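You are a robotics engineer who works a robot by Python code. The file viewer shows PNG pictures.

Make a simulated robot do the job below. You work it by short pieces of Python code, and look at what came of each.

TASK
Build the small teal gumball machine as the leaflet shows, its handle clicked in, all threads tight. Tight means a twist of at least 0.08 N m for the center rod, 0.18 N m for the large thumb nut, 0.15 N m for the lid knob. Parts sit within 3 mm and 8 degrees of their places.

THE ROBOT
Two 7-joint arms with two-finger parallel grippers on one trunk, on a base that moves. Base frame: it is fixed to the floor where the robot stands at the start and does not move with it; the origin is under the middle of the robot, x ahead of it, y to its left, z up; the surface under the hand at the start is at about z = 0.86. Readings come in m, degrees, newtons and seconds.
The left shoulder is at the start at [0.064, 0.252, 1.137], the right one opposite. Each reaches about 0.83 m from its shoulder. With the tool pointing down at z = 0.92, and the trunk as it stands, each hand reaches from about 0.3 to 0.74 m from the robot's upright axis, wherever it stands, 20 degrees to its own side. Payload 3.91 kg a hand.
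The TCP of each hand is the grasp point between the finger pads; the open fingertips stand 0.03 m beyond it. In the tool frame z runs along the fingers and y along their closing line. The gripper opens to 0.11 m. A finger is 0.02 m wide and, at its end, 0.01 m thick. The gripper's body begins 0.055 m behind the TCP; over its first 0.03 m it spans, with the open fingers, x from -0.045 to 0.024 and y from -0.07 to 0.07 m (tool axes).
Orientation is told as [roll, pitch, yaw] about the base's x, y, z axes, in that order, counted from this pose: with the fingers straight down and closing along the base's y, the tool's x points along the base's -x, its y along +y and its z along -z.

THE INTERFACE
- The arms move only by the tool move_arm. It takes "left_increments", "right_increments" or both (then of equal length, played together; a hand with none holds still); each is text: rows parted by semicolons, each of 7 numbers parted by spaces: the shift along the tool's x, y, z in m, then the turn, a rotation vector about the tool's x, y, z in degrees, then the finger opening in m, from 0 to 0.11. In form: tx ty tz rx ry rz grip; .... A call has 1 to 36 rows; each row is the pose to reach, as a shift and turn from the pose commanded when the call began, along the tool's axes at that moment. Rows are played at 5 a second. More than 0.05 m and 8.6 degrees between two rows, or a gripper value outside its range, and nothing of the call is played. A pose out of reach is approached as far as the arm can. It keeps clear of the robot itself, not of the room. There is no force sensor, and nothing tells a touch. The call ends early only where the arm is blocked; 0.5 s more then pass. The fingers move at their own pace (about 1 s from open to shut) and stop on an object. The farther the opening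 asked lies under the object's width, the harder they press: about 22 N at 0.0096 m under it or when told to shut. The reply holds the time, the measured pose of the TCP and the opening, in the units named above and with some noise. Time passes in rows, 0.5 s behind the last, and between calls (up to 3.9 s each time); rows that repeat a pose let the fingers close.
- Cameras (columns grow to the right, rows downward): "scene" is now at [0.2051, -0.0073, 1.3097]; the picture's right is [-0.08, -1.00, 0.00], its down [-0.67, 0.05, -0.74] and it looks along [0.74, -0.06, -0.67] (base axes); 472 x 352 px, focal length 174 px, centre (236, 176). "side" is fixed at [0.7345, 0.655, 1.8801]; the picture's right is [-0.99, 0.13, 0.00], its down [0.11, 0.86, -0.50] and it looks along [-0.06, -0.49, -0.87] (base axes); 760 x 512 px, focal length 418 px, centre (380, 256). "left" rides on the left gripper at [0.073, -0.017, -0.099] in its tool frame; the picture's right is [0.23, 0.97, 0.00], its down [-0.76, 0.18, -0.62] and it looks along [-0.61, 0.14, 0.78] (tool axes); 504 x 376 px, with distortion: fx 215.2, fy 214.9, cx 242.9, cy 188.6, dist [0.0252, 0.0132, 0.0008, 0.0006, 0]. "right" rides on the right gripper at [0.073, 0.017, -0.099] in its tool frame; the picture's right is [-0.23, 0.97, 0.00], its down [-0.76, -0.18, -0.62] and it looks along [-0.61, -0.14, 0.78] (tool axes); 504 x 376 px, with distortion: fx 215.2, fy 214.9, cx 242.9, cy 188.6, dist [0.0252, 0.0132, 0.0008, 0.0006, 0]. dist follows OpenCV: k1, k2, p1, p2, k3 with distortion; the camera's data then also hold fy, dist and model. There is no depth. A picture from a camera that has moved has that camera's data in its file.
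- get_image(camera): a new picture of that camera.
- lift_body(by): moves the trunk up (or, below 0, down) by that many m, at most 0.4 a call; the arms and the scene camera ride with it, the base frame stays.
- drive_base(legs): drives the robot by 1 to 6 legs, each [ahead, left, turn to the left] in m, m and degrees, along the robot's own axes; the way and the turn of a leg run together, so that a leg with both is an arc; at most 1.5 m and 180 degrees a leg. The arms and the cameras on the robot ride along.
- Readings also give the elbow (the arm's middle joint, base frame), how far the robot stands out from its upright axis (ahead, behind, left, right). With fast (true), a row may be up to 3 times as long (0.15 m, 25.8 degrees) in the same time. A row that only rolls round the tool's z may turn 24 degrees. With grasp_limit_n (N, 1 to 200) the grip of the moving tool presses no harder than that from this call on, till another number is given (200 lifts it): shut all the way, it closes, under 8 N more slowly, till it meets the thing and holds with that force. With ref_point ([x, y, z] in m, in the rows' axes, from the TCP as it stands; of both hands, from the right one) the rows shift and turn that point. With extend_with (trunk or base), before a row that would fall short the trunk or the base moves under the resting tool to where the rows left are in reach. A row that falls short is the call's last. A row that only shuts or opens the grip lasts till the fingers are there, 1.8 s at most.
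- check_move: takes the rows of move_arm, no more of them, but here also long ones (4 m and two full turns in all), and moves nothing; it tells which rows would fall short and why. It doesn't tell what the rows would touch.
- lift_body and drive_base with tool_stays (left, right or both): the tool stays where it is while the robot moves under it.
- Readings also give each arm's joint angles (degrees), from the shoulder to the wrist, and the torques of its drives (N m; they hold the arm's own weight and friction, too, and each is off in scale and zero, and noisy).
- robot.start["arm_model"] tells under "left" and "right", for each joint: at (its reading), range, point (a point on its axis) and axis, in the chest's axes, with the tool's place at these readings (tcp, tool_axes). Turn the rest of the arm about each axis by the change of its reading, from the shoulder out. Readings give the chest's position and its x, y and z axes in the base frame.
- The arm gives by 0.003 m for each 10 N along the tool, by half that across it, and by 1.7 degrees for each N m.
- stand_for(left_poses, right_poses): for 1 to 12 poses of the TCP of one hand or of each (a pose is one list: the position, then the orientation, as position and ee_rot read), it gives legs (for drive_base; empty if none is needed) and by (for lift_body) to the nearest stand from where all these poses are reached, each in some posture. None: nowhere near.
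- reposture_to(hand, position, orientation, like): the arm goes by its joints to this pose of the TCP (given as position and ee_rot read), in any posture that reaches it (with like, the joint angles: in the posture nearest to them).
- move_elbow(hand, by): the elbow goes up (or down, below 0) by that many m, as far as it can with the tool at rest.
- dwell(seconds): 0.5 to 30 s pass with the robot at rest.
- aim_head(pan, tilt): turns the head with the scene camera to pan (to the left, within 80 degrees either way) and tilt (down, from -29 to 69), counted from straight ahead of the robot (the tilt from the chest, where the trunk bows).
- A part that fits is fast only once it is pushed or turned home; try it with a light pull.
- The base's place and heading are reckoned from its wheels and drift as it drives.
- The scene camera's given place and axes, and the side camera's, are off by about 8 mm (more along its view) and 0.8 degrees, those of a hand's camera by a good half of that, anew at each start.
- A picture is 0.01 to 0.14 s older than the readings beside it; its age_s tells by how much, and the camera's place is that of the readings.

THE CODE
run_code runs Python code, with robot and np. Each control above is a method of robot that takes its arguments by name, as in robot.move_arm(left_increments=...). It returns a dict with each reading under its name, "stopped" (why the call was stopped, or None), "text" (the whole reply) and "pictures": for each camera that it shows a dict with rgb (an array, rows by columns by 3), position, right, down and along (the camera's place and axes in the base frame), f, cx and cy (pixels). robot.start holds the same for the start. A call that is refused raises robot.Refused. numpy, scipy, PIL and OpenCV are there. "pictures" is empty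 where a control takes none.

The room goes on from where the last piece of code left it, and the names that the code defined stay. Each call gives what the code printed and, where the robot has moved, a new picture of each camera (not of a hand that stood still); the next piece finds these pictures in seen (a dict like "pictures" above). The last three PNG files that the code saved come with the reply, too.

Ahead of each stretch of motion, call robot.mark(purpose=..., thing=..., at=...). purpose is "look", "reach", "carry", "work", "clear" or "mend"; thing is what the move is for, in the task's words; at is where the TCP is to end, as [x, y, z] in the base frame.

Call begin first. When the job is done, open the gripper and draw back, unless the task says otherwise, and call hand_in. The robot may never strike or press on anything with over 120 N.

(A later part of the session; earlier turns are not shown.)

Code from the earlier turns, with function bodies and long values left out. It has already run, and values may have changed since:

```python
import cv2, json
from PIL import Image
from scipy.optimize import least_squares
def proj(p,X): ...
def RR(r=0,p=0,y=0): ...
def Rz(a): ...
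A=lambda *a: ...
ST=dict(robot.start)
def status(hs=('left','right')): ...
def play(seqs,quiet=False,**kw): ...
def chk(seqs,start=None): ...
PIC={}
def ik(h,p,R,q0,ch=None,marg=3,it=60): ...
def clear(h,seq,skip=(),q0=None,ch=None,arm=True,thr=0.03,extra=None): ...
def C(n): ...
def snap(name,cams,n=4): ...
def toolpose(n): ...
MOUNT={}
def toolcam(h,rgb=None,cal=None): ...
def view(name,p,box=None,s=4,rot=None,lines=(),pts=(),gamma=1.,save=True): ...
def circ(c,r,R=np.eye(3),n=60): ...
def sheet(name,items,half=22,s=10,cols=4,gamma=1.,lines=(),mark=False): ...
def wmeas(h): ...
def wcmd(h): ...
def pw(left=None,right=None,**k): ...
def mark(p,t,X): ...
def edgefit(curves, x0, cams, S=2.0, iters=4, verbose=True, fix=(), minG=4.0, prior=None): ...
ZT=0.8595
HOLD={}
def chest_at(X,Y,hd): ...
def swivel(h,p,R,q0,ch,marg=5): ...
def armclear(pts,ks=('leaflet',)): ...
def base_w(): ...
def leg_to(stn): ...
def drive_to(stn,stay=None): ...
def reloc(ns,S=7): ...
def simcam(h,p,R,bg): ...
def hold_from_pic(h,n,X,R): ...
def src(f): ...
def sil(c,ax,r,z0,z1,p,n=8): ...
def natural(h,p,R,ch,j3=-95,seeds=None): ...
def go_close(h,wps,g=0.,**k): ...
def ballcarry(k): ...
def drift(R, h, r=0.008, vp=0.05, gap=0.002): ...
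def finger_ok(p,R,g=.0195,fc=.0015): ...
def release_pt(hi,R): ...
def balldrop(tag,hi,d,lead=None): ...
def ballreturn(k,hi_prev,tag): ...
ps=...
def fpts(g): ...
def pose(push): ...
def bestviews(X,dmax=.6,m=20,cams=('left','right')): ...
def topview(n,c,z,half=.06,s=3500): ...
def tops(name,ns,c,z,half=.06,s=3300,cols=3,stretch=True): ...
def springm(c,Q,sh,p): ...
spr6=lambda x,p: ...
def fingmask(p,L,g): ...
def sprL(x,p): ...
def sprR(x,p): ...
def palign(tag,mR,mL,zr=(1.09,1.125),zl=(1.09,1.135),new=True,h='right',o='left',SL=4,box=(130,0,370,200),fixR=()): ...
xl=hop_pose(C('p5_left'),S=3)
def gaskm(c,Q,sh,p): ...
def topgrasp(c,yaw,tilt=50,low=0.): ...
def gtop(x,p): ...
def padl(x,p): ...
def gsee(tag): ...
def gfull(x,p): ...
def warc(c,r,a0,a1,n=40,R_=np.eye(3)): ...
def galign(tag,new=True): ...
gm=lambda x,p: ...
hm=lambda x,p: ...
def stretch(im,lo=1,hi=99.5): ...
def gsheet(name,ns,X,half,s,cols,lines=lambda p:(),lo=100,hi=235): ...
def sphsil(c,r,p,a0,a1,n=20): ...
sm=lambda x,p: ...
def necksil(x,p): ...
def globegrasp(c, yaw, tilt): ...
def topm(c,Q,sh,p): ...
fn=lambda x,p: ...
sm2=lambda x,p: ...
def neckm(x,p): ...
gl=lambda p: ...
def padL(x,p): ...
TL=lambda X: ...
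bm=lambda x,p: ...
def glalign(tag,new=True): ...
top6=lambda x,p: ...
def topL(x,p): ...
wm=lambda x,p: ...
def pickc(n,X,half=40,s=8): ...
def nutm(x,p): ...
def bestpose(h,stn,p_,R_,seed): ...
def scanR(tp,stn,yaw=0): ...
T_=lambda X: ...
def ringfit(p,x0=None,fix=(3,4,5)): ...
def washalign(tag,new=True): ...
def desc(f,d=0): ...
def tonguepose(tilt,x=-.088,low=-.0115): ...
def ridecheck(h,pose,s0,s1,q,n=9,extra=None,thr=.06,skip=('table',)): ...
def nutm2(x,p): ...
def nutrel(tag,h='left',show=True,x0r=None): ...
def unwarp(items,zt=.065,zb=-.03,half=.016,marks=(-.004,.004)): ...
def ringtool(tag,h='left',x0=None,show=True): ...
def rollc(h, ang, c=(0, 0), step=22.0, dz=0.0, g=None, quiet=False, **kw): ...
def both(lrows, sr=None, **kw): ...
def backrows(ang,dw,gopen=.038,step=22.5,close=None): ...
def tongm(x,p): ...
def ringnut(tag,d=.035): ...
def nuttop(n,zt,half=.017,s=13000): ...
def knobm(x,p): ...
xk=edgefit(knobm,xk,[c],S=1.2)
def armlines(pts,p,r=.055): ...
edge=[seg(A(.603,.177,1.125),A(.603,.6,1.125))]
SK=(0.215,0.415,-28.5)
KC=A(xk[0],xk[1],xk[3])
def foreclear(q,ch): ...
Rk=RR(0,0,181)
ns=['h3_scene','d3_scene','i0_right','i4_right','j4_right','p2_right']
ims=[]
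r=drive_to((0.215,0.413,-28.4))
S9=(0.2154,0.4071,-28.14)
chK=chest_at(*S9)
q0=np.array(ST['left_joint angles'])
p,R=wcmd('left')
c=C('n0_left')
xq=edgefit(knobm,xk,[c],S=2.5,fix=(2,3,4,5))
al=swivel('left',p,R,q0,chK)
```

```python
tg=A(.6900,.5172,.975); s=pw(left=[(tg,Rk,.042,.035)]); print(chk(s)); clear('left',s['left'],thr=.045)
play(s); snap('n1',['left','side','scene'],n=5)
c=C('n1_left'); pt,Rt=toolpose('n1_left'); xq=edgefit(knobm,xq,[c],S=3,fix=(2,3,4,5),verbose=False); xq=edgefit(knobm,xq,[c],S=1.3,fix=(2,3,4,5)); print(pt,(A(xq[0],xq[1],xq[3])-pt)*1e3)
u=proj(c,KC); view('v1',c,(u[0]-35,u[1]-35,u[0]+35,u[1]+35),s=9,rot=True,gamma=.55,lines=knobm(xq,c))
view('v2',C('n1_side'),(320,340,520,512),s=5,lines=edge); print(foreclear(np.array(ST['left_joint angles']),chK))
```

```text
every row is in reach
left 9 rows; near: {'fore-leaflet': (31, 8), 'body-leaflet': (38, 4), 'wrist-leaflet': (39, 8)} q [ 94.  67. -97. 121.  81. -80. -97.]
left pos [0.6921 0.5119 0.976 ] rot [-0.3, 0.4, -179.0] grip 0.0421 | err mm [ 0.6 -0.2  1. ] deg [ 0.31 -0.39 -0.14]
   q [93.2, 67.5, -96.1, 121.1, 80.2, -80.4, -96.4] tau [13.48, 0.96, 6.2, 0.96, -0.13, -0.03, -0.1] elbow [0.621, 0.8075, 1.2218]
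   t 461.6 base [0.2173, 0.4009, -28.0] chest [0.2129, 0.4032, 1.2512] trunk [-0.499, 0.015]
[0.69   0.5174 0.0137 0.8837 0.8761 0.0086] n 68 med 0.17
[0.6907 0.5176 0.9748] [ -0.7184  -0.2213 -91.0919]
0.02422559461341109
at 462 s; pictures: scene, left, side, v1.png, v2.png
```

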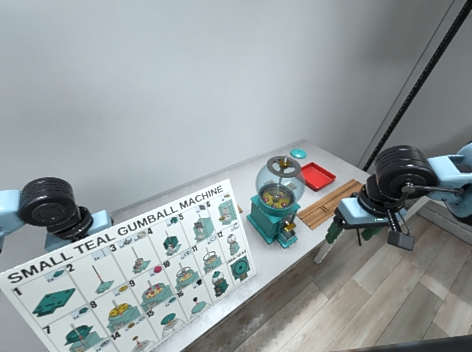

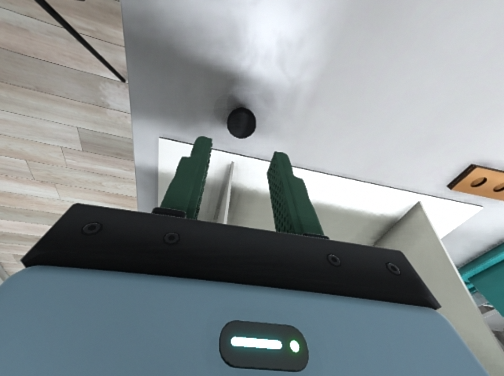

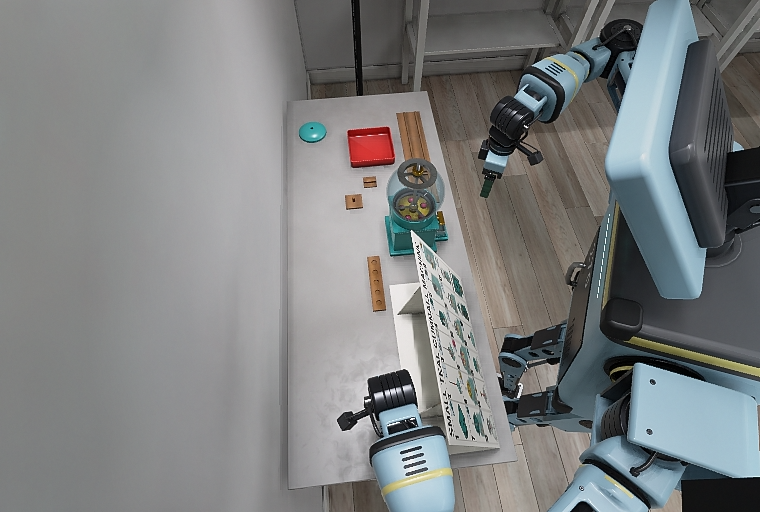

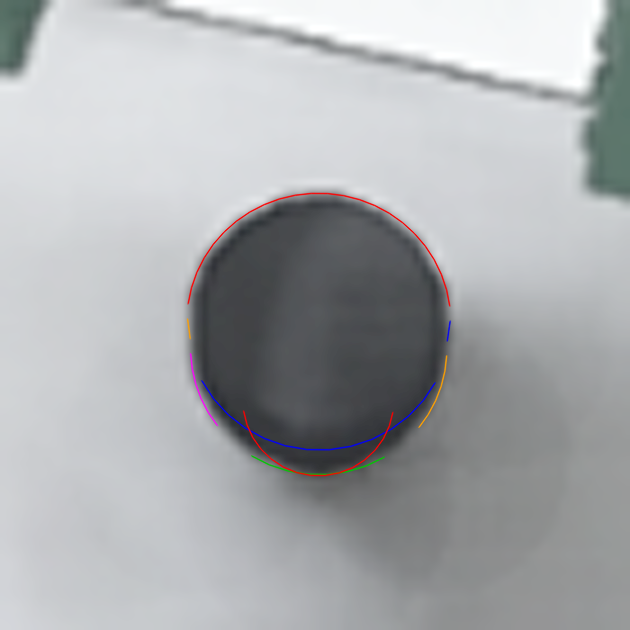

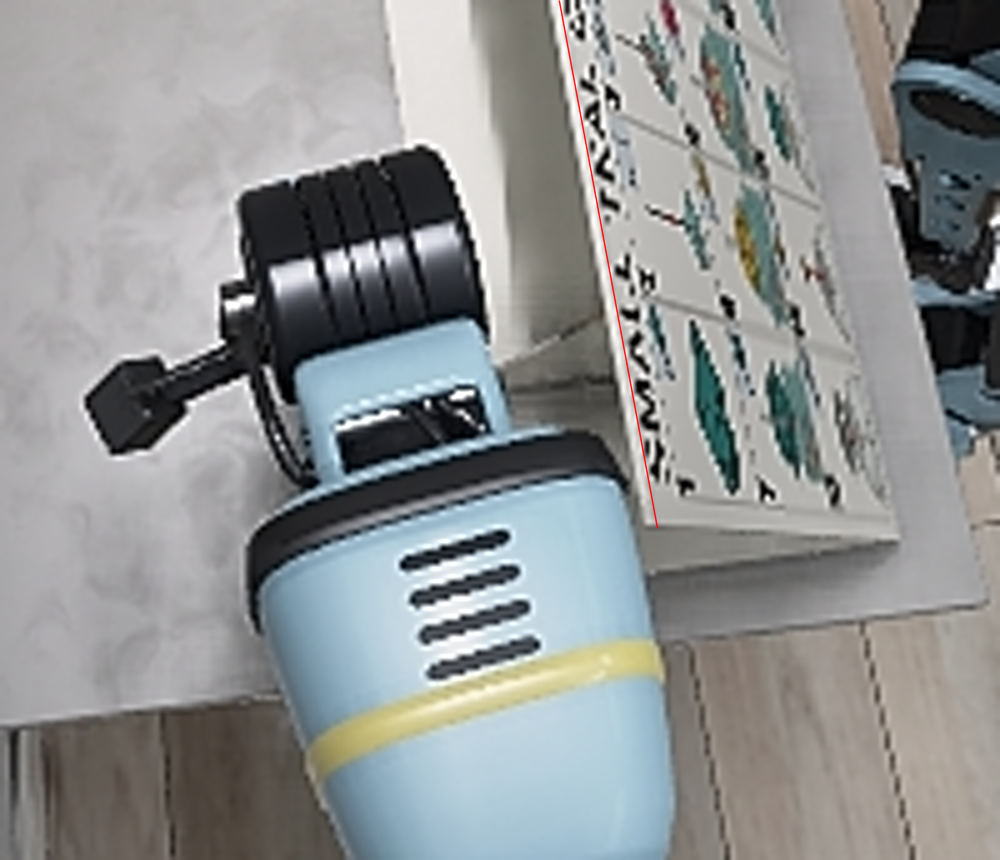

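```python
p,R=wcmd('left'); tg=p+A(-.0007,-.0002,-.0718); mark('reach','lid knob',tg)
s=pw(left=[(tg,R,.038,.015)]); print(chk(s)); play(s); snap('n2',['left','side'],n=6)
c=C('n2_left'); pt,Rt=toolpose('n2_left'); xq=edgefit(knobm,xq,[c],S=3,fix=(2,3,4,5),verbose=False); xq=edgefit(knobm,xq,[c],S=1.3,fix=(2,3,4,5)); print(pt,(A(xq[0],xq[1],xq[3])-pt)*1e3)
u=proj(c,KC); view('v1',c,(u[0]-45,u[1]-40,u[0]+45,u[1]+40),s=10,rot=True,gamma=.5,lines=knobm(xq,c))
view('v2',C('n2_side'),(320,340,520,512),s=5,lines=edge); print(foreclear(np.array(ST['left_joint angles']),chK))
```

```text
every row is in reach
left pos [0.6927 0.5099 0.9028] rot [-0.5, 0.1, -178.9] grip 0.0382 | err mm [ 1.9 -2.  -0.4] deg [ 0.5  -0.09 -0.04]
   q [85.9, 63.9, -100.7, 115.6, 73.0, -72.0, -95.9] tau [14.55, 2.16, 6.15, 1.71, -0.1, -0.04, -0.13] elbow [0.6274, 0.794, 1.1988]
   t 463.5 base [0.2173, 0.4009, -28.0] chest [0.2115, 0.4035, 1.2522] trunk [-0.499, 0.015]
[0.6881 0.5165 0.0137 0.8837 0.8761 0.0086] n 67 med 0.18
[0.6889 0.5154 0.9038] [ -0.7565   1.1006 -20.1658]
0.017577860402577264
at 464 s; pictures: scene, left, side, v1.png, v2.png
```

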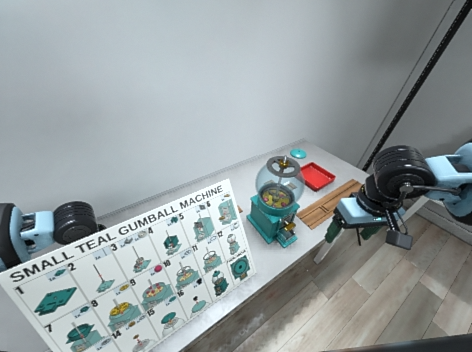

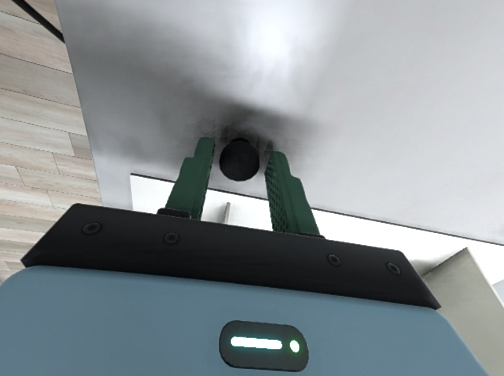

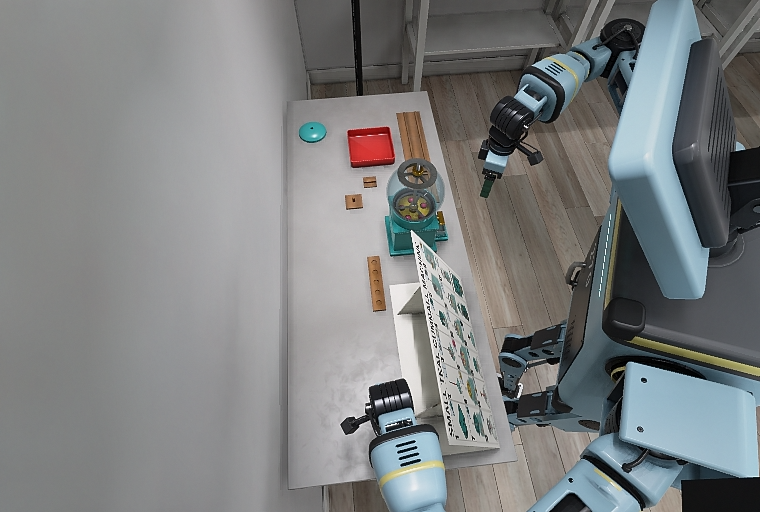

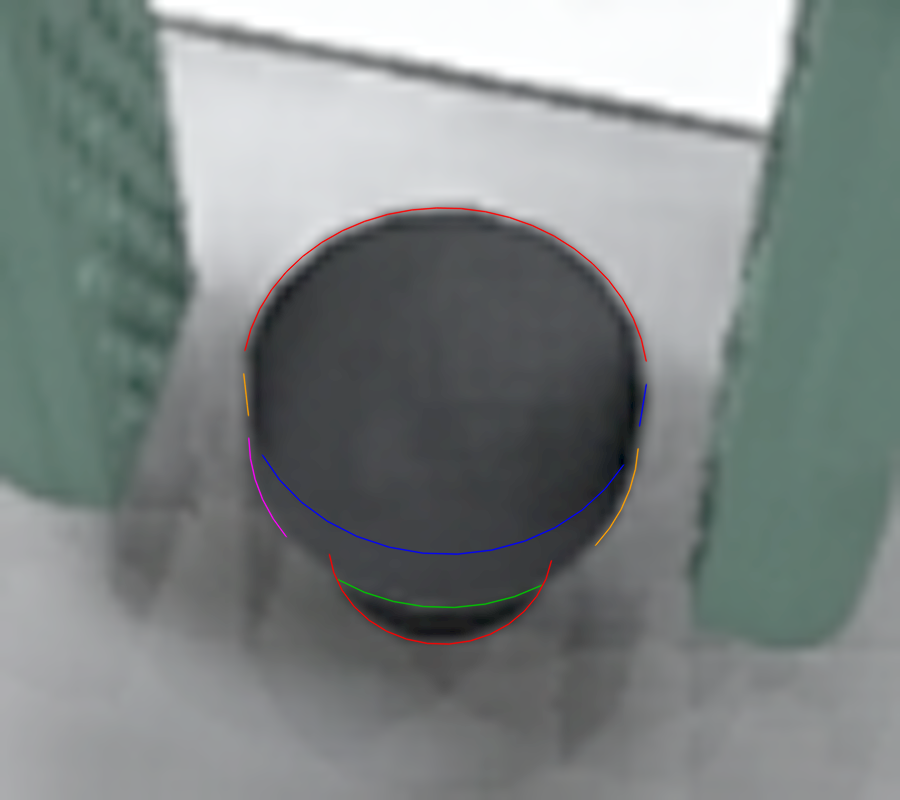

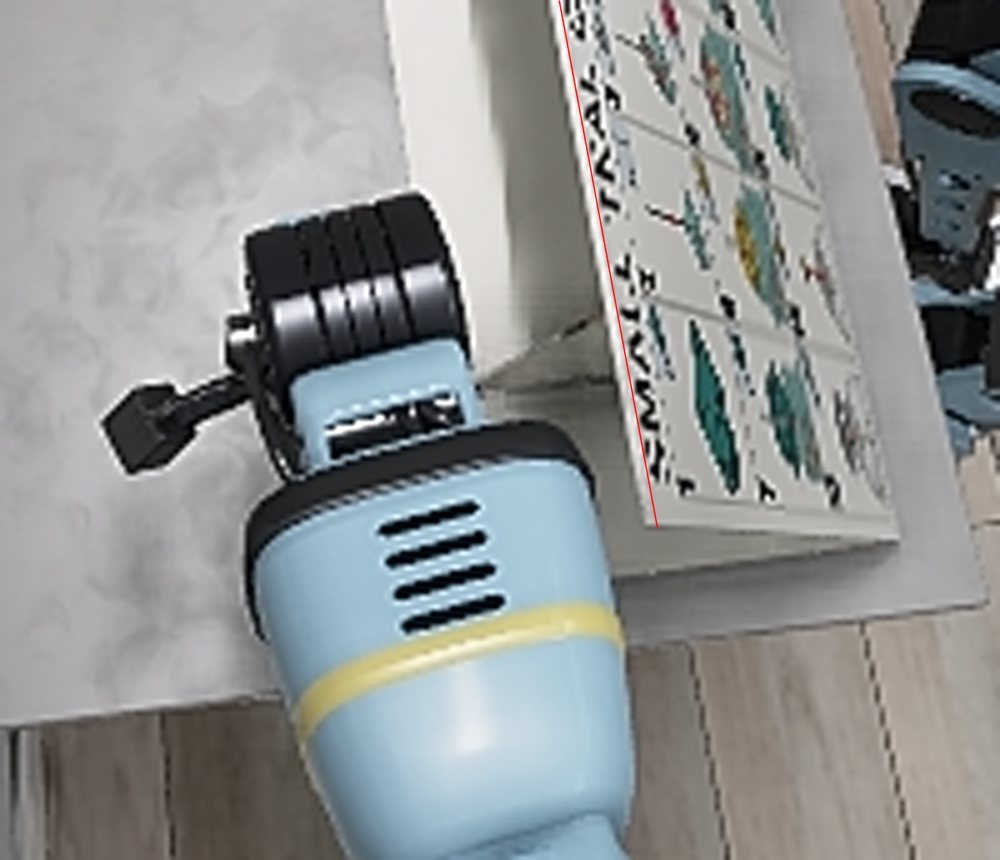

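```python
p,R=wcmd('left'); go_close('left',[(p+A(-.0005,.0011,-.0015),R,.034,.004)],g=.014)
snap('n3',['left'],n=8)
c=C('n3_left'); pt,Rt=toolpose('n3_left'); xq=edgefit(knobm,xq,[c],S=3,fix=(2,3,4,5),verbose=False); xq=edgefit(knobm,xq,[c],S=1.3,fix=(2,3,4,5)); print(pt,Rt.T@(A(xq[0],xq[1],xq[3])-pt)*1e3)
u=proj(c,KC); view('v1',c,(u[0]-45,u[1]-40,u[0]+45,u[1]+40),s=10,rot=True,gamma=.5,lines=knobm(xq,c))
```

```text
left pos [0.6923 0.5125 0.9026] rot [-0.3, 0.2, -179.0] grip 0.0262 | err mm [ 2.  -0.5  0.9] deg [ 0.3  -0.19 -0.14]
   q [85.8, 64.2, -100.7, 115.8, 72.8, -71.8, -96.0] tau [13.78, 1.71, 5.94, 1.55, -0.05, -0.07, -0.15] elbow [0.6274, 0.7942, 1.2009]
   t 465.3 base [0.2173, 0.4009, -28.0] chest [0.2115, 0.4035, 1.2522] trunk [-0.499, 0.015]
[0.6893 0.5155 0.0137 0.8837 0.8761 0.0086] n 69 med 0.2
[0.6891 0.5154 0.9026] [ 0.1564 -0.0625 18.8851]
at 465 s; pictures: scene, left, side, v1.png
```

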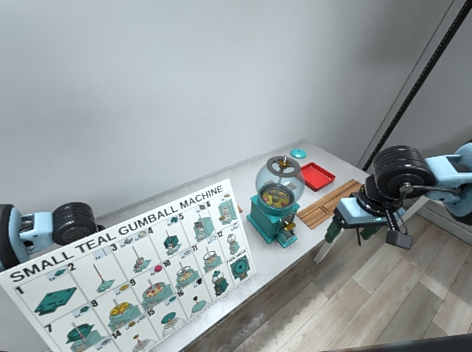

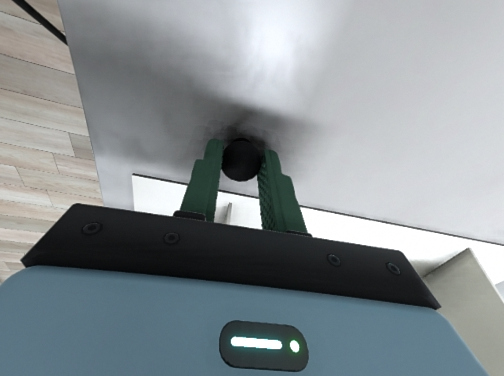

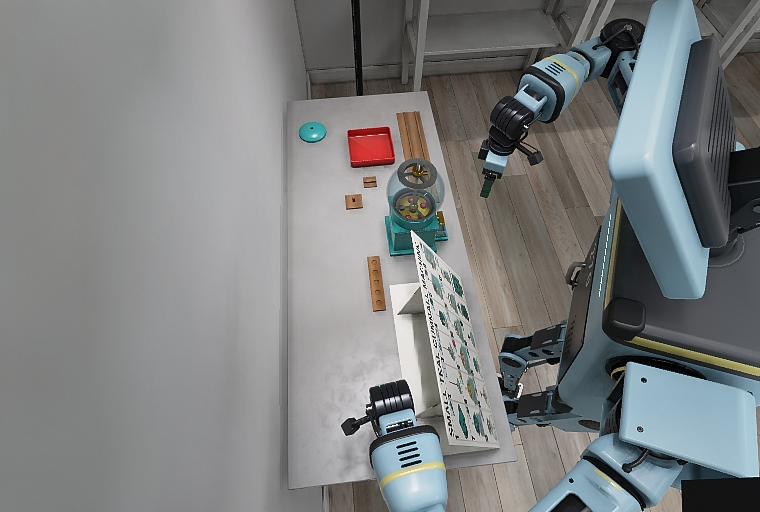

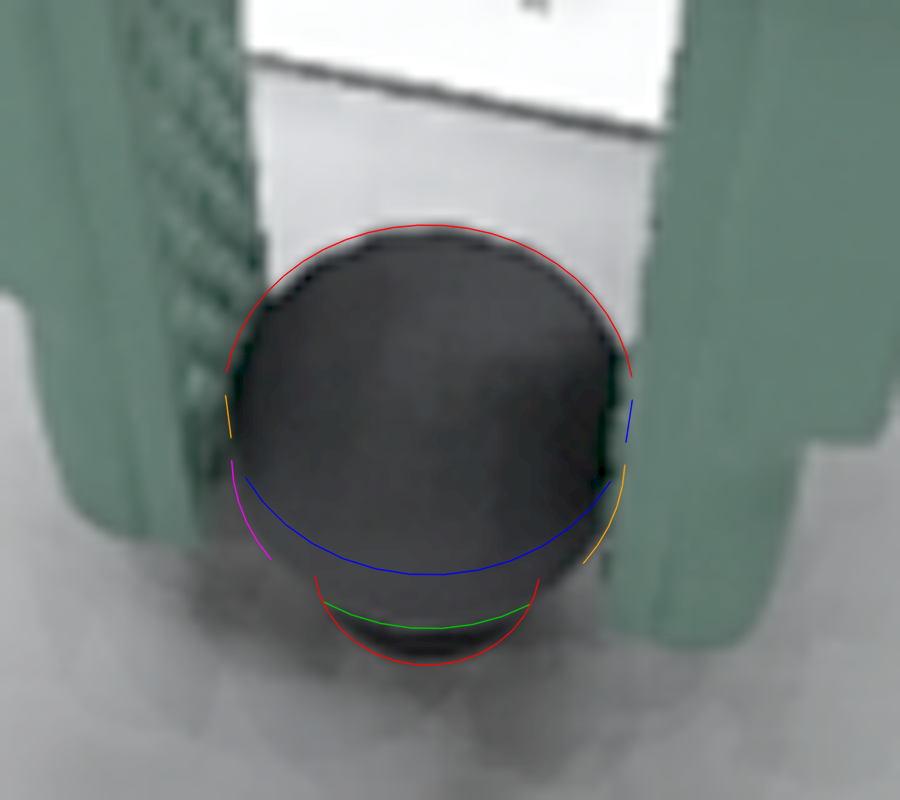

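```python
hold_from_pic('left','n3_left',A(xq[0],xq[1],xq[3]),np.eye(3)); print(HOLD['left'][0])
LD=A(.824,-.411,.868); bv=bestviews(LD,.6); print(bv[:14])
sheet('v1',[(n,LD) for n in('p0_right','p1_right','w2_right','ug_left','uk_left','n2_side')],half=40,s=5,cols=3)
```

```text
[ 0.0002 -0.0001  0.0189]
[(0.258, 'p1_right', [112.0, 195.0], 11), (0.263, 'p0_right', [109.0, 177.0], 15), (0.498, 'a2_right', [52.0, 112.0], 47), (0.498, 'a3_right', [52.0, 112.0], 47), (0.549, 'k1_right', [58.0, 203.0], 38), (0.551, 'a1_right', [48.0, 37.0], 54), (0.57, 'i0_right', [387.0, 177.0], 53)]
at 465 s; pictures: v1.png
```

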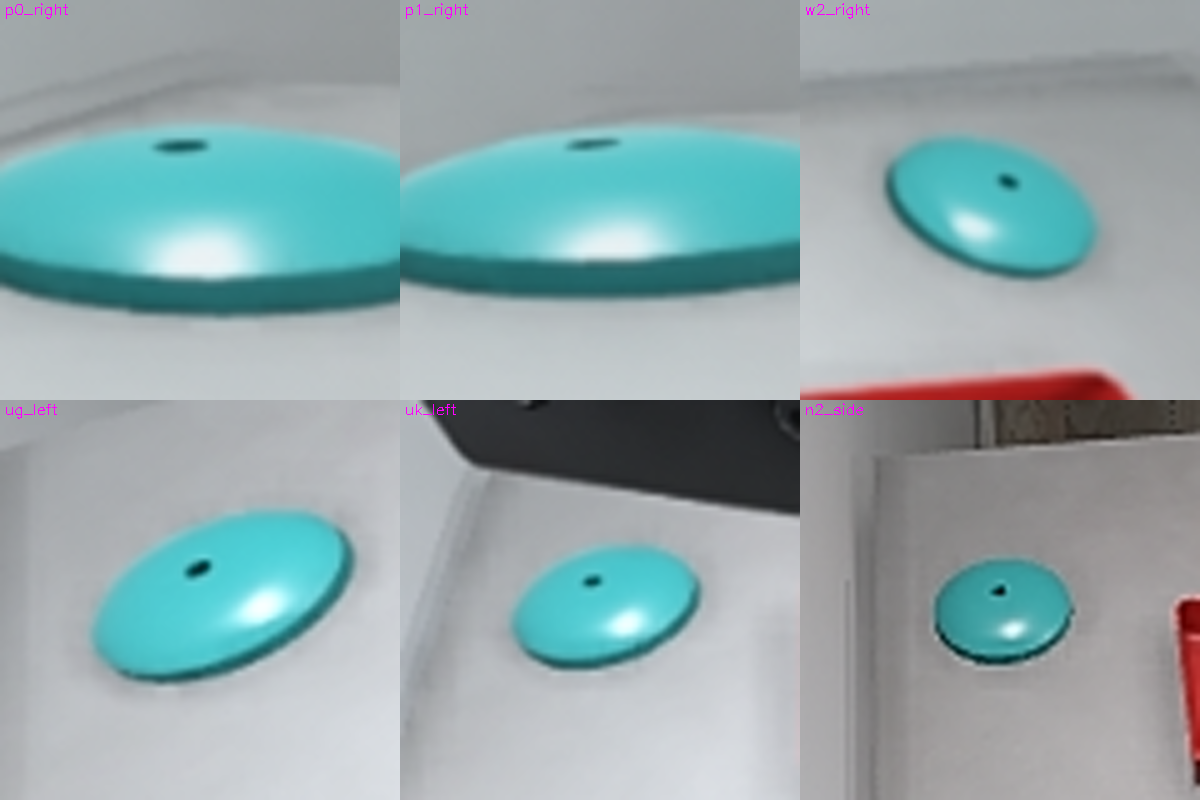

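```python
def lidm(x,p):
    cx,cy,z0,Rl,hr,ht,rh=x[:7]; c0=A(cx,cy,z0); e=p['position']-c0; b=np.degrees(np.arctan2(e[1],e[0]))
    return [warc(c0,Rl,b-80,b+80,40),warc(c0+A(0,0,hr),Rl,b-88,b+88,40),circ(c0+A(0,0,ht),rh,n=16)]+sil(c0,A(0,0,1),Rl,.001,hr-.001,p,n=4)
x0=A(.824,-.411,ZT,.042,.006,.021,.0048)
c=C('p0_right'); 
hp=[];
for n in('p0_right','p1_right','w2_right','ug_left','uk_left'):
    c=C(n); u=np.round(proj(c,A(.824,-.411,.88))).astype(int); W_=c['rgb'][u[1]-9:u[1]+10,u[0]-12:u[0]+13].astype(float); g=W_[...,1]; m=np.clip(120-g,0,None)*((W_[...,1]>W_[...,0]+8)); yy,xx=np.mgrid[:19,:25]
    hp.append((c,A((m*xx).sum()/m.sum()+u[0]-12,(m*yy).sum()/m.sum()+u[1]-9)))
Xh=least_squares(lambda X:np.concatenate([proj(c,X)-uv for c,uv in hp]),A(.824,-.411,.88)); print(Xh.x,np.round(Xh.fun,1)); Xh=Xh.x
x0[:2]=Xh[:2]; x0[5]=Xh[2]-ZT
ps=[C(n) for n in('p0_right','p1_right','ug_left','w2_right')]
xl=edgefit(lidm,x0,ps,S=4,fix=(2,5,6)); xl=edgefit(lidm,xl,ps,S=1.5,fix=(2,))
ims=[]
for c in ps:
    u=proj(c,LD); h_=58 if c is ps[0] or c is ps[1] else 29; ims.append(view('t',c,(int(u[0])-h_,int(u[1])-h_*2//3,int(u[0])+h_,int(u[1])+h_*2//3),s=5*58//h_,rot=True,lines=lidm(xl,c),save=False)[:370,:580])
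Image.fromarray(np.concatenate([np.concatenate(ims[:2],1),np.concatenate(ims[2:],1)],0)).save('v1.png')
```

```text
code329:9: RuntimeWarning: invalid value encountered in scalar divide
  hp.append((c,A((m*xx).sum()/m.sum()+u[0]-12,(m*yy).sum()/m.sum()+u[1]-9)))
Traceback (most recent call last):
  File "code329", line 10, in <module>
    Xh=least_squares(lambda X:np.concatenate([proj(c,X)-uv for c,uv in hp]),A(.824,-.411,.88)); print(Xh.x,np.round(Xh.fun,1)); Xh=Xh.x
ValueError: Residuals are not finite in the initial point.
at 465 s; pictures: none, as the robot has not moved
```

```python
hp=[]
for n,(a,b) in (('p0_right',(181,146)),('p1_right',(194,144)),('w2_right',(208,182)),('ug_left',(198,168)),('uk_left',(192,181))):
    c=C(n); cc=np.round(proj(c,LD)).astype(int); h_,w_=c['rgb'].shape[:2]; cc=np.clip(cc,40,A(w_-40,h_-40)).astype(int)
    hp.append((c,A((399-a)/5-.5+cc[0]-40,(399-b)/5-.5+cc[1]-40)))
Xh=least_squares(lambda X:np.concatenate([proj(c,X)-uv for c,uv in hp]),A(.824,-.411,.88)); print(Xh.x,np.round(Xh.fun,1)); Xh=Xh.x
x0[:2]=Xh[:2]; x0[5]=Xh[2]-ZT
ps=[C(n) for n in('p0_right','p1_right','ug_left','w2_right')]
xl=edgefit(lidm,x0,ps,S=4,fix=(2,5,6)); xl=edgefit(lidm,xl,ps,S=1.5,fix=(2,))
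ims=[]
for c in ps:
    u=proj(c,LD); h_=58 if c is ps[0] or c is ps[1] else 29; ims.append(cv2.resize(view('t',c,(int(u[0])-h_,int(u[1])-h_*2//3,int(u[0])+h_,int(u[1])+h_*2//3),s=5*58//h_,rot=True,lines=lidm(xl,c),save=False),(580,380)))
Image.fromarray(np.concatenate([np.concatenate(ims[:2],1),np.concatenate(ims[2:],1)],0)).save('v1.png')
```

```text
[ 0.8199 -0.4041  0.8811] [-2.5  0.2  0.3  0.6  0.6 -1.   2.6 -3.7  0.1 -0.9]
[ 0.8248 -0.4097  0.8595  0.0451  0.0072  0.0216  0.0048] n 318 med 0.29
[ 0.8251 -0.4098  0.8595  0.0453  0.0072  0.0204  0.0037] n 331 med 0.24
at 465 s; pictures: v1.png
```

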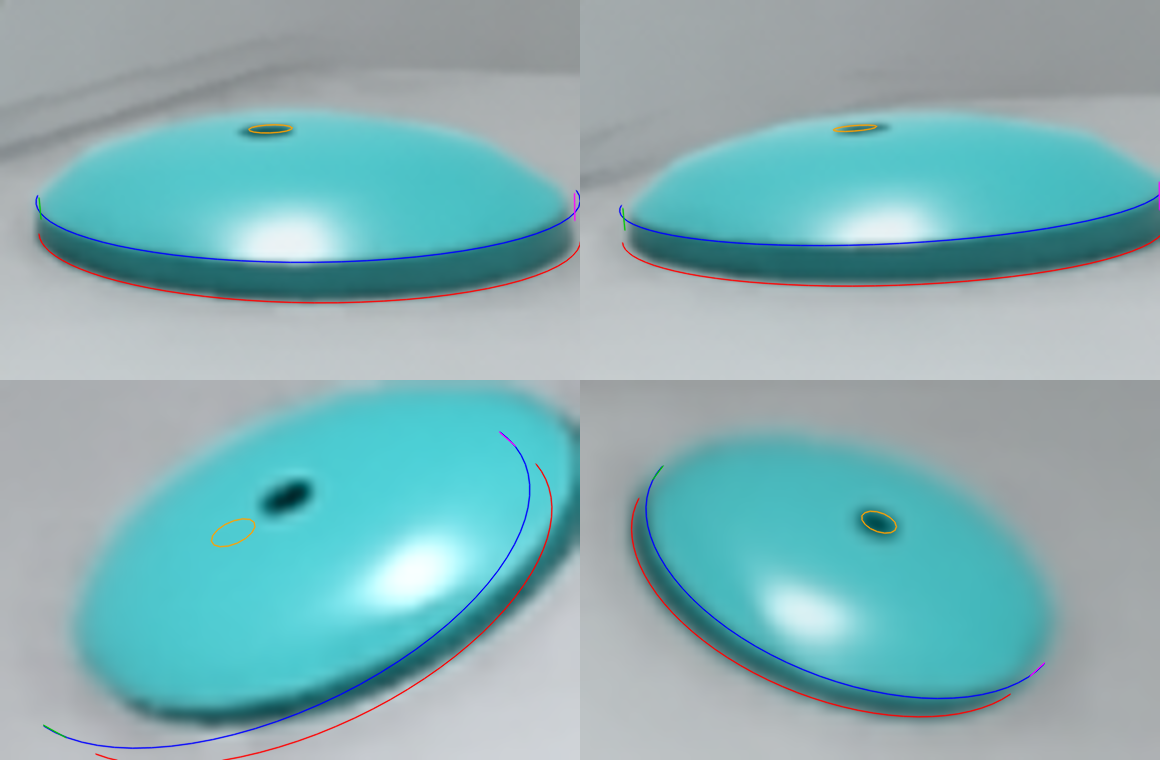

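```python
print(sorted({tuple(np.round(p['st']['robot x, y, heading'],2)) for p in PIC.values() if 'st' in p}))
print([ (k,v) for k,v in ST.items() if 'stand' in k or 'out' in k])
LC=A(xl[0],xl[1],ZT)
for stn in((0.2,-0.07,0),(0.2,-0.08,5),(0.2,-0.09,8),(0.21,-0.08,4),(0.19,-0.1,10)):
    ch=chest_at(*stn); out=[]
    for nm,h,p_,R_ in(('lid','right',LC+A(0,0,.0313),RR(0,0,0)),('lidup','right',LC+A(0,0,.09),RR(0,0,0)),('place','right',A(.565,.028,1.2),RR(0,0,30)),('tongue','right',*tonguepose(25,-.094)),('rod','left',A(.565,.028,1.2),RR(0,0,0))):
        a=natural(h,p_,R_,ch,j3=-110)
        print(stn,nm,None if a is None else (np.round(a[0]),round(np.linalg.norm(a[1][5]-a[1][1]),3),np.round(Rz(-stn[2])@(a[1][5]-A(stn[0],stn[1],0)),2)))
```

```text
[(np.float64(0.0), np.float64(0.0), np.float64(0.4)), (np.float64(0.12), np.float64(-0.09), np.float64(0.0)), (np.float64(0.13), np.float64(-0.09), np.float64(-0.1)), (np.float64(0.15), np.float64(-0.0), np.float64(0.0)), (np.float64(0.2), np.float64(-0.07), np.float64(0.4)), (np.float64(0.2), np.float64(0.3), np.float64(-19.9)), (np.float64(0.21), np.float64(-0.07), np.float64(0.6)), (np.float64(0.22), np.float64(0.33), np.float64(-28.0)), (np.float64(0.22), np.float64(0.4), np.float64(-28.0)), (np.float64(0.22), np.float64(0.42), np.float64(-28.6)), (np.float64(0.23), np.float64(0.11), np.float64(17.9))]
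[('stands out', [0.45, 0.28, 0.61, 0.626]), ("left joints allow a turn about the tool's z of", [80.0, -270.0]), ("right joints allow a turn about the tool's z of", [290.0, -50.0])]
(0.2, -0.07, 0) lid None
(0.2, -0.07, 0) lidup None
(0.2, -0.07, 0) place (array([ 141.,   -6., -111.,   84.,  -45.,   74., -134.]), np.float64(0.516), array([0.36, 0.1 , 1.39]))
(0.2, -0.07, 0) tongue (array([  84.,  -10., -111.,  106., -133.,   92.,  -56.]), np.float64(0.433), array([0.19, 0.1 , 1.07]))
(0.2, -0.07, 0) rod (array([ 138.,   29., -108.,  112.,  121.,  -80.,   75.]), np.float64(0.409), array([0.36, 0.1 , 1.39]))
(0.2, -0.08, 5) lid (array([  92.,   31., -111.,   43.,  -75.,   67., -165.]), np.float64(0.618), array([ 0.59, -0.38,  1.08]))
(0.2, -0.08, 5) lidup (array([  98.,   35., -111.,   50.,  -77.,   72., -162.]), np.float64(0.605), array([ 0.59, -0.38,  1.14]))
(0.2, -0.08, 5) place (array([ 141.,   -3., -112.,   87.,  -46.,   74., -130.]), np.float64(0.507), array([0.37, 0.08, 1.39]))
(0.2, -0.08, 5) tongue (array([  84.,   -8., -111.,  107., -132.,   93.,  -53.]), np.float64(0.431), array([0.2 , 0.09, 1.07]))
(0.2, -0.08, 5) rod (array([ 137.,   25., -107.,  108.,  121.,  -80.,   70.]), np.float64(0.425), array([0.37, 0.08, 1.39]))
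(0.2, -0.09, 8) lid (array([  93.,   37., -112.,   50.,  -77.,   66., -160.]), np.float64(0.605), array([ 0.57, -0.4 ,  1.08]))
(0.2, -0.09, 8) lidup (array([ 100.,   41., -111.,   57.,  -78.,   71., -158.]), np.float64(0.591), array([ 0.57, -0.4 ,  1.14]))
(0.2, -0.09, 8) place (array([ 137.,    0., -108.,   87.,  -52.,   77., -125.]), np.float64(0.504), array([0.38, 0.07, 1.39]))
(0.2, -0.09, 8) tongue (array([  84.,   -8., -111.,  106., -131.,   93.,  -51.]), np.float64(0.433), array([0.2 , 0.09, 1.07]))
(0.2, -0.09, 8) rod (array([ 136.,   23., -107.,  106.,  121.,  -80.,   67.]), np.float64(0.433), array([0.38, 0.07, 1.39]))
(0.21, -0.08, 4) lid (array([  93.,   32., -112.,   46.,  -76.,   67., -164.]), np.float64(0.613), array([ 0.59, -0.37,  1.08]))
(0.21, -0.08, 4) lidup (array([  99.,   36., -111.,   53.,  -78.,   72., -160.]), np.float64(0.599), array([ 0.59, -0.37,  1.14]))
(0.21, -0.08, 4) place (array([ 142.,   -4., -111.,   88.,  -46.,   73., -130.]), np.float64(0.504), array([0.36, 0.08, 1.39]))
(0.21, -0.08, 4) tongue (array([  84.,  -10., -112.,  107., -132.,   93.,  -52.]), np.float64(0.429), array([0.18, 0.1 , 1.07]))
(0.21, -0.08, 4) rod (array([ 138.,   26., -107.,  111.,  121.,  -80.,   73.]), np.float64(0.412), array([0.36, 0.08, 1.39]))
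(0.19, -0.1, 10) lid (array([  93.,   38., -112.,   50.,  -77.,   66., -160.]), np.float64(0.605), array([ 0.57, -0.42,  1.08]))
(0.19, -0.1, 10) lidup (array([ 100.,   42., -111.,   57.,  -78.,   71., -157.]), np.float64(0.592), array([ 0.57, -0.42,  1.14]))
(0.19, -0.1, 10) place (array([ 137.,    0., -109.,   85.,  -52.,   78., -125.]), np.float64(0.511), array([0.39, 0.06, 1.39]))
(0.19, -0.1, 10) tongue (array([  84.,   -7., -110.,  104., -131.,   93.,  -51.]), np.float64(0.44), array([0.22, 0.09, 1.07]))
(0.19, -0.1, 10) rod (array([ 136.,   21., -108.,  103.,  121.,  -80.,   63.]), np.float64(0.446), array([0.39, 0.06, 1.39]))
at 465 s; pictures: none, as the robot has not moved
```

```python
SL=(0.2,-0.085,6.)
p,R=wcmd('left'); up=A(p[0]+.002,p[1],1.23)
s=pw(left=[(p+A(.001,0,.02),R,.014,.02),(up,R,.014)]); print(len(s['left']),chk(s)); ql=clear('left',s['left'],thr=.045,skip=('knob','nut'))
pl=ridecheck('left',(up,R,.026),S9,SL,ql,n=15,thr=.09); pr,Rr=wcmd('right'); ridecheck('right',(pr,Rr,.085),S9,SL,np.array(ST['right_joint angles']),n=15,thr=.09); print(leg_to(SL))
# the base's own way
for t in np.linspace(0,1,6):
    s0,s1=S9,SL; th=s1[2]-s0[2]; l=Rz(-s0[2]-th/2)@A(s1[0]-s0[0],s1[1]-s0[1],0)/np.sinc(th/360); print(np.round(A(s0[0],s0[1],0)+Rz(s0[2]+th*t/2)@(l*t)*np.sinc(th*t/360),3),round(s0[2]+th*t))
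```

```text
11 every row is in reach
left 11 rows; near: {'fore-leaflet': (9, 0), 'finger-table': (18, 0), 'body-leafstand': (24, 0), 'wrist-leaflet': (31, 1), 'finger-leafstand': (36, 0), 'body-leaflet': (39, 4)} q [ 119.   64.  -81.  114.  109. -110.  -97.]
left ride {'finger-leaflet': (72, np.float64(0.43))} end [0.531 0.274 1.23 ]
right ride {'body-globe': (80, np.float64(0.14)), 'finger-mbody': (88, np.float64(0.36))} end [ 0.557 -0.355  1.04 ]
[0.0805, -0.4933, 34.14]
[0.215 0.407 0.   ] -28
[0.189 0.311 0.   ] -21
[0.174 0.212 0.   ] -14
[0.171 0.112 0.   ] -8
[0.179 0.013 0.   ] -1
[ 0.2   -0.085  0.   ] 6
at 465 s; pictures: scene, side
```

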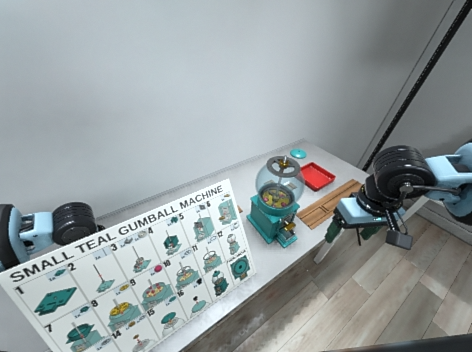

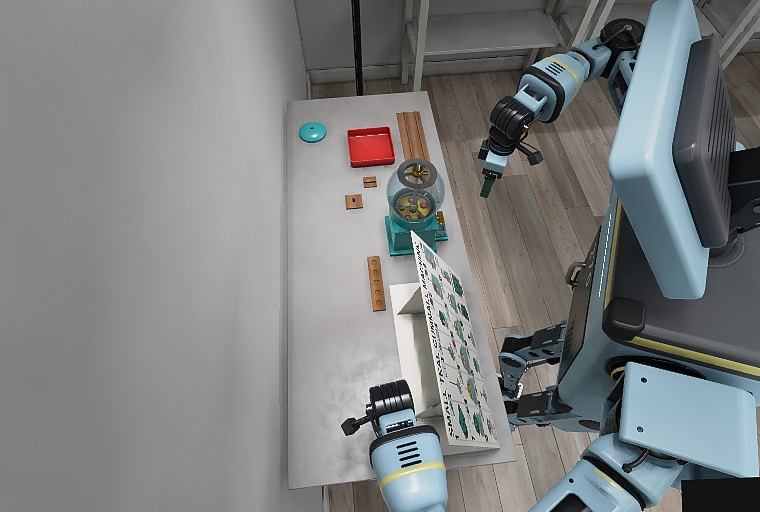

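```python
up=A(p[0]+.002,p[1],1.22); s=pw(left=[(p+A(.001,0,.02),R,.014,.02),(up,R,.014)])
mark('carry','lid knob',up); play(s)
assert ST['left_grip_width']>.024
mark('carry','lid knob',A(.531,.274,1.22))
r=drive_to(SL); print(r['stopped'])
snap('o0',['scene','left','right'],n=4); reloc(['o0_scene','o0_left','o0_right']); print(base_w(),wcmd('left')[0],wcmd('right')[0])
```

```text
left pos [0.6916 0.5118 1.2212] rot [-0.4, 0.0, -179.0] grip 0.0262 | err mm [-0.7 -1.2  1.2] deg [ 0.4   0.01 -0.14]
   q [117.7, 63.8, -80.2, 114.9, 107.9, -109.4, -96.3] tau [13.83, -3.75, 6.16, -2.01, 0.03, -0.12, -0.15] elbow [0.6263, 0.7916, 1.3041]
   t 467.9 base [0.2172, 0.4009, -28.0] chest [0.213, 0.4028, 1.2508] trunk [-0.499, 0.015]
drive None
left pos [0.5341 0.2755 1.2215] rot [-0.4, 0.3, -145.0] grip 0.0262 | err mm [0. 0. 0.] deg [0. 0. 0.]
   q [117.7, 63.8, -80.2, 114.8, 107.8, -109.4, -96.3] tau [13.78, -3.53, 5.96, -1.99, -0.06, -0.11, -0.15] elbow [0.3216, 0.4716, 1.3026]
right pos [ 0.559  -0.3526  1.0407] rot [0.0, -0.2, 6.2] grip 0.0843 | err mm [0. 0. 0.] deg [0. 0. 0.]
   q [117.6, 70.3, -112.2, 131.8, -90.4, 81.6, -119.7] tau [9.3, -3.31, 7.54, 0.09, -0.04, -0.14, 0.02] elbow [0.4108, -0.6207, 1.279]
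   t 473.1 base [0.199, -0.0773, 6.2] chest [0.1965, -0.083, 1.2512] trunk [-0.499, 0.015]
None
stand 10 [-0.6 -2.8] -0.19 +- [0.5 0.4]
{'o0_scene': (35, 0.09), 'o0_left': (22, 0.17), 'o0_right': (1, 0.21)}
outl [('o0_left', 'lstand', 1.9)]
(array([ 0.198 , -0.0789,  0.    ]), np.float64(6.0082788604811475)) [0.5343 0.2728 1.2215] [ 0.5571 -0.3554  1.0407]
at 473 s; pictures: scene, right, left, side
```

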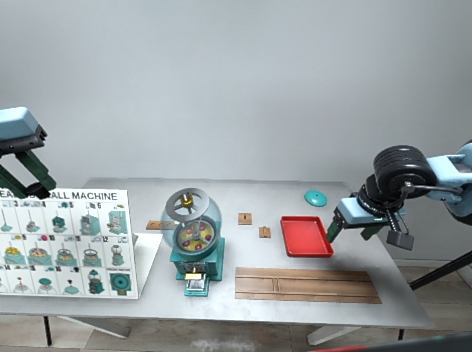

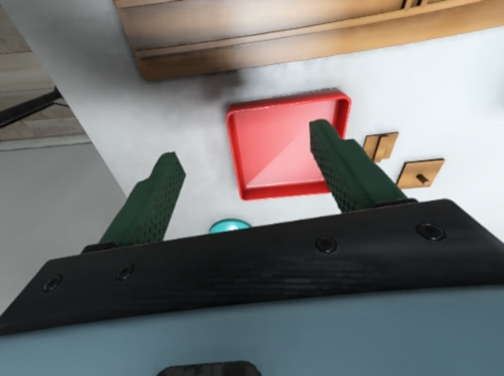

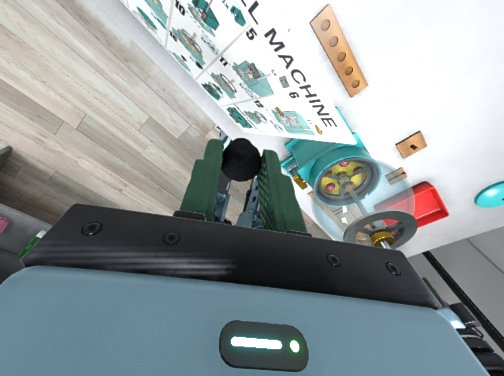

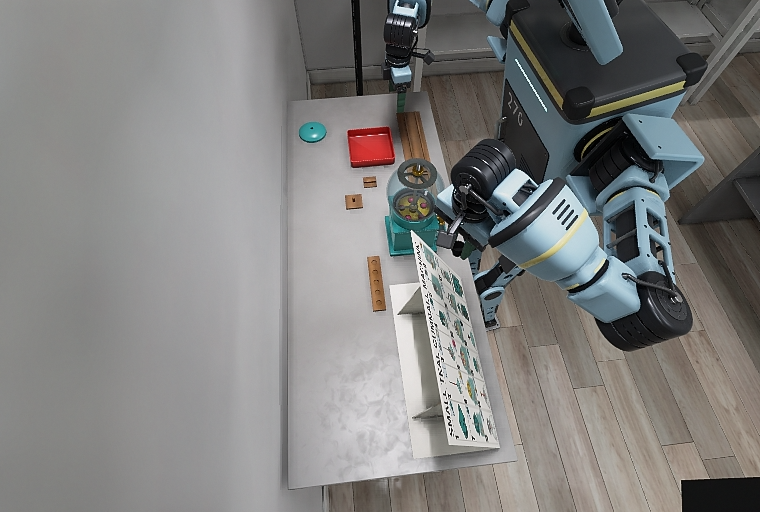

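```python
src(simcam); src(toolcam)
S10=(0.198,-0.0789,6.01); chL=chest_at(*S10)
def camof(h,p_,R_):
    Rm,tm=MOUNT[h]; Rc=R_@Rm; return p_+R_@tm,Rc
print(MOUNT['left'])
def uvt(h,p_,R_,X):
    n='o0_'+h; pt,Rt=toolpose(n); return proj(C(n),pt+Rt@(R_.T@(np.array(X)-p_)))
for P_,yw in((A(.55,.22,1.26),0),(A(.56,.21,1.28),-20),(A(.56,.21,1.28),0),(A(.58,.21,1.28),10),(A(.6,.21,1.28),20),(A(.56,.2,1.3),-40)):
    R_=RR(0,0,yw); a=natural('left',P_,R_,chL,j3=-90); print(P_,yw,np.round(uvt('left',P_,R_,A(.565,.028,1.128))),np.round(uvt('left',P_,R_,A(.565,.028,1.185))),None if a is None else np.round(a[0]))
```

```text
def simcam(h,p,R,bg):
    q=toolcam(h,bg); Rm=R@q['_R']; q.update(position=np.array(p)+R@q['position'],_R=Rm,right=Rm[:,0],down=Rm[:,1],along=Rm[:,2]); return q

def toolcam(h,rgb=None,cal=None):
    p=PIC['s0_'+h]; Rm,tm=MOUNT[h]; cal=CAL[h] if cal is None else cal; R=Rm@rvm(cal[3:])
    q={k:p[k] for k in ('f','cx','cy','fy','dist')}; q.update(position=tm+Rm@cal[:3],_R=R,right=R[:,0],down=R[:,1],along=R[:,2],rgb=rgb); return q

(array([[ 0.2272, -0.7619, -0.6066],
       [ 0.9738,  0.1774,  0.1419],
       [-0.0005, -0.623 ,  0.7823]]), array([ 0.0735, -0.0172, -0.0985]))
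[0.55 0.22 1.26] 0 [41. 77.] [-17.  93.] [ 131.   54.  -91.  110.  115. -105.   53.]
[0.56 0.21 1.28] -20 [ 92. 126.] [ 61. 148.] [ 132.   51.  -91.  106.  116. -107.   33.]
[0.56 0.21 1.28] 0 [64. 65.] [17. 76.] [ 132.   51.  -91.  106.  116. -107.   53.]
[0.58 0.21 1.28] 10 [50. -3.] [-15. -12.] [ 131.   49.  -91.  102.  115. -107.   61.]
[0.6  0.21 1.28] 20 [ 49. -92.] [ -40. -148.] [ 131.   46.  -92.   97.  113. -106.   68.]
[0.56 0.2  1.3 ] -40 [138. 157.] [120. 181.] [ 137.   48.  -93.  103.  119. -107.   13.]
at 473 s; pictures: none, as the robot has not moved
```

```python
Rl_=RR(0,0,-15); hov=LC+A(0,0,.0313+.035)
WAITL=(A(.56,.225,1.27),RR(0,0,-20))
s=pw(left=[(A(.55,.25,1.26),RR(0,0,-85),.014),(WAITL[0],WAITL[1],.014)],right=[(A(.77,-.40,1.0),RR(0,0,-10),.11,.03),(hov,Rl_,.11,.02)],w=8)
print(len(s['left']),chk(s)); clear('left',s['left'],thr=.08); clear('right',s['right'],thr=.05)
```

```text
18 every row is in reach
left 18 rows; near: {} q [ 130.   53.  -90.  107.  115. -107.   31.]
right 18 rows; near: {'finger-lid': (20, 17), 'finger-table': (36, 17)} q [  96.   36. -110.   51.  -78.   70. -146.]
at 473 s; pictures: scene, side
```

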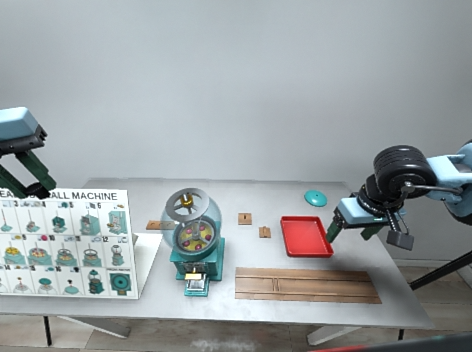

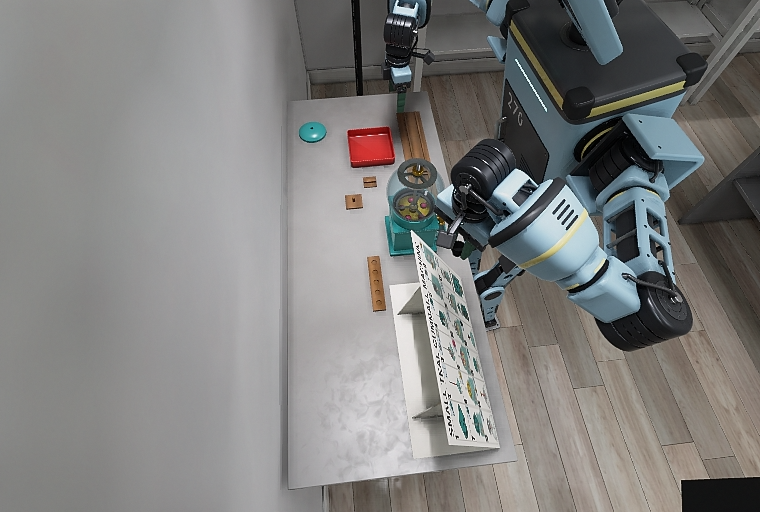

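```python
mark('reach','lid',hov); play(s); snap('o1',['right','left'],n=6)
c=C('o1_right'); pt,Rt=toolpose('o1_right')
def lidm2(x,p):
    cx,cy,z0,Rl,hr,ht,rh=x[:7]; c0=A(cx,cy,z0); e=p['position']-c0; b=np.degrees(np.arctan2(e[1],e[0]))
    return [warc(c0,Rl,b-45,b+45,30),warc(c0+A(0,0,hr),Rl,b-55,b+55,30),warc(c0+A(0,0,hr),Rl,b+70,b+290,50),circ(c0+A(0,0,ht),rh,n=16)]
x0=xl.copy(); x0[6]=.0045
x=edgefit(lidm2,x0,[c],S=5,fix=(2,3,4,5,6)); x=edgefit(lidm2,x,[c],S=2,fix=(2,4)); x=edgefit(lidm2,x,[c],S=1.2,fix=(2,4)); xl2=x; print(pt,(x[:3]-pt)*1e3)
view('v1',c,(150,60,370,240),s=4,rot=True,lines=lidm2(x,c))
```

```text
left pos [0.5595 0.2293 1.2687] rot [0.1, 0.2, -19.7] grip 0.0262 | err mm [-0.5  1.5 -1.3] deg [0.16 0.15 0.11]
   q [131.4, 53.0, -91.1, 106.6, 114.9, -106.7, 31.3] tau [15.26, -4.55, 5.96, -3.03, -0.02, -0.01, -0.19] elbow [0.356, 0.4383, 1.3608]
right pos [ 0.8269 -0.4062  0.926 ] rot [-0.3, 0.1, -14.9] grip 0.1096 | err mm [-0.3 -0.1  0.2] deg [-0.26  0.17 -0.09]
   q [95.6, 36.3, -107.8, 50.7, -80.0, 71.3, -145.9] tau [18.73, 0.66, 6.21, -0.82, -0.1, -0.19, 0.08] elbow [0.5393, -0.4761, 1.2102]
   t 476.9 base [0.199, -0.0774, 6.2] chest [0.1969, -0.0828, 1.2508] trunk [-0.499, 0.015]
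[ 0.8242 -0.411   0.8595  0.0453  0.0072  0.0204  0.0045] n 99 med 0.32
[ 0.824  -0.4108  0.8595  0.0449  0.0072  0.0204  0.0043] n 107 med 0.2
[ 0.824  -0.4108  0.8595  0.0449  0.0072  0.0206  0.0044] n 106 med 0.18
[ 0.8237 -0.4098  0.9253] [  0.2251  -1.0177 -65.8436]
at 477 s; pictures: scene, right, left, side, v1.png
```

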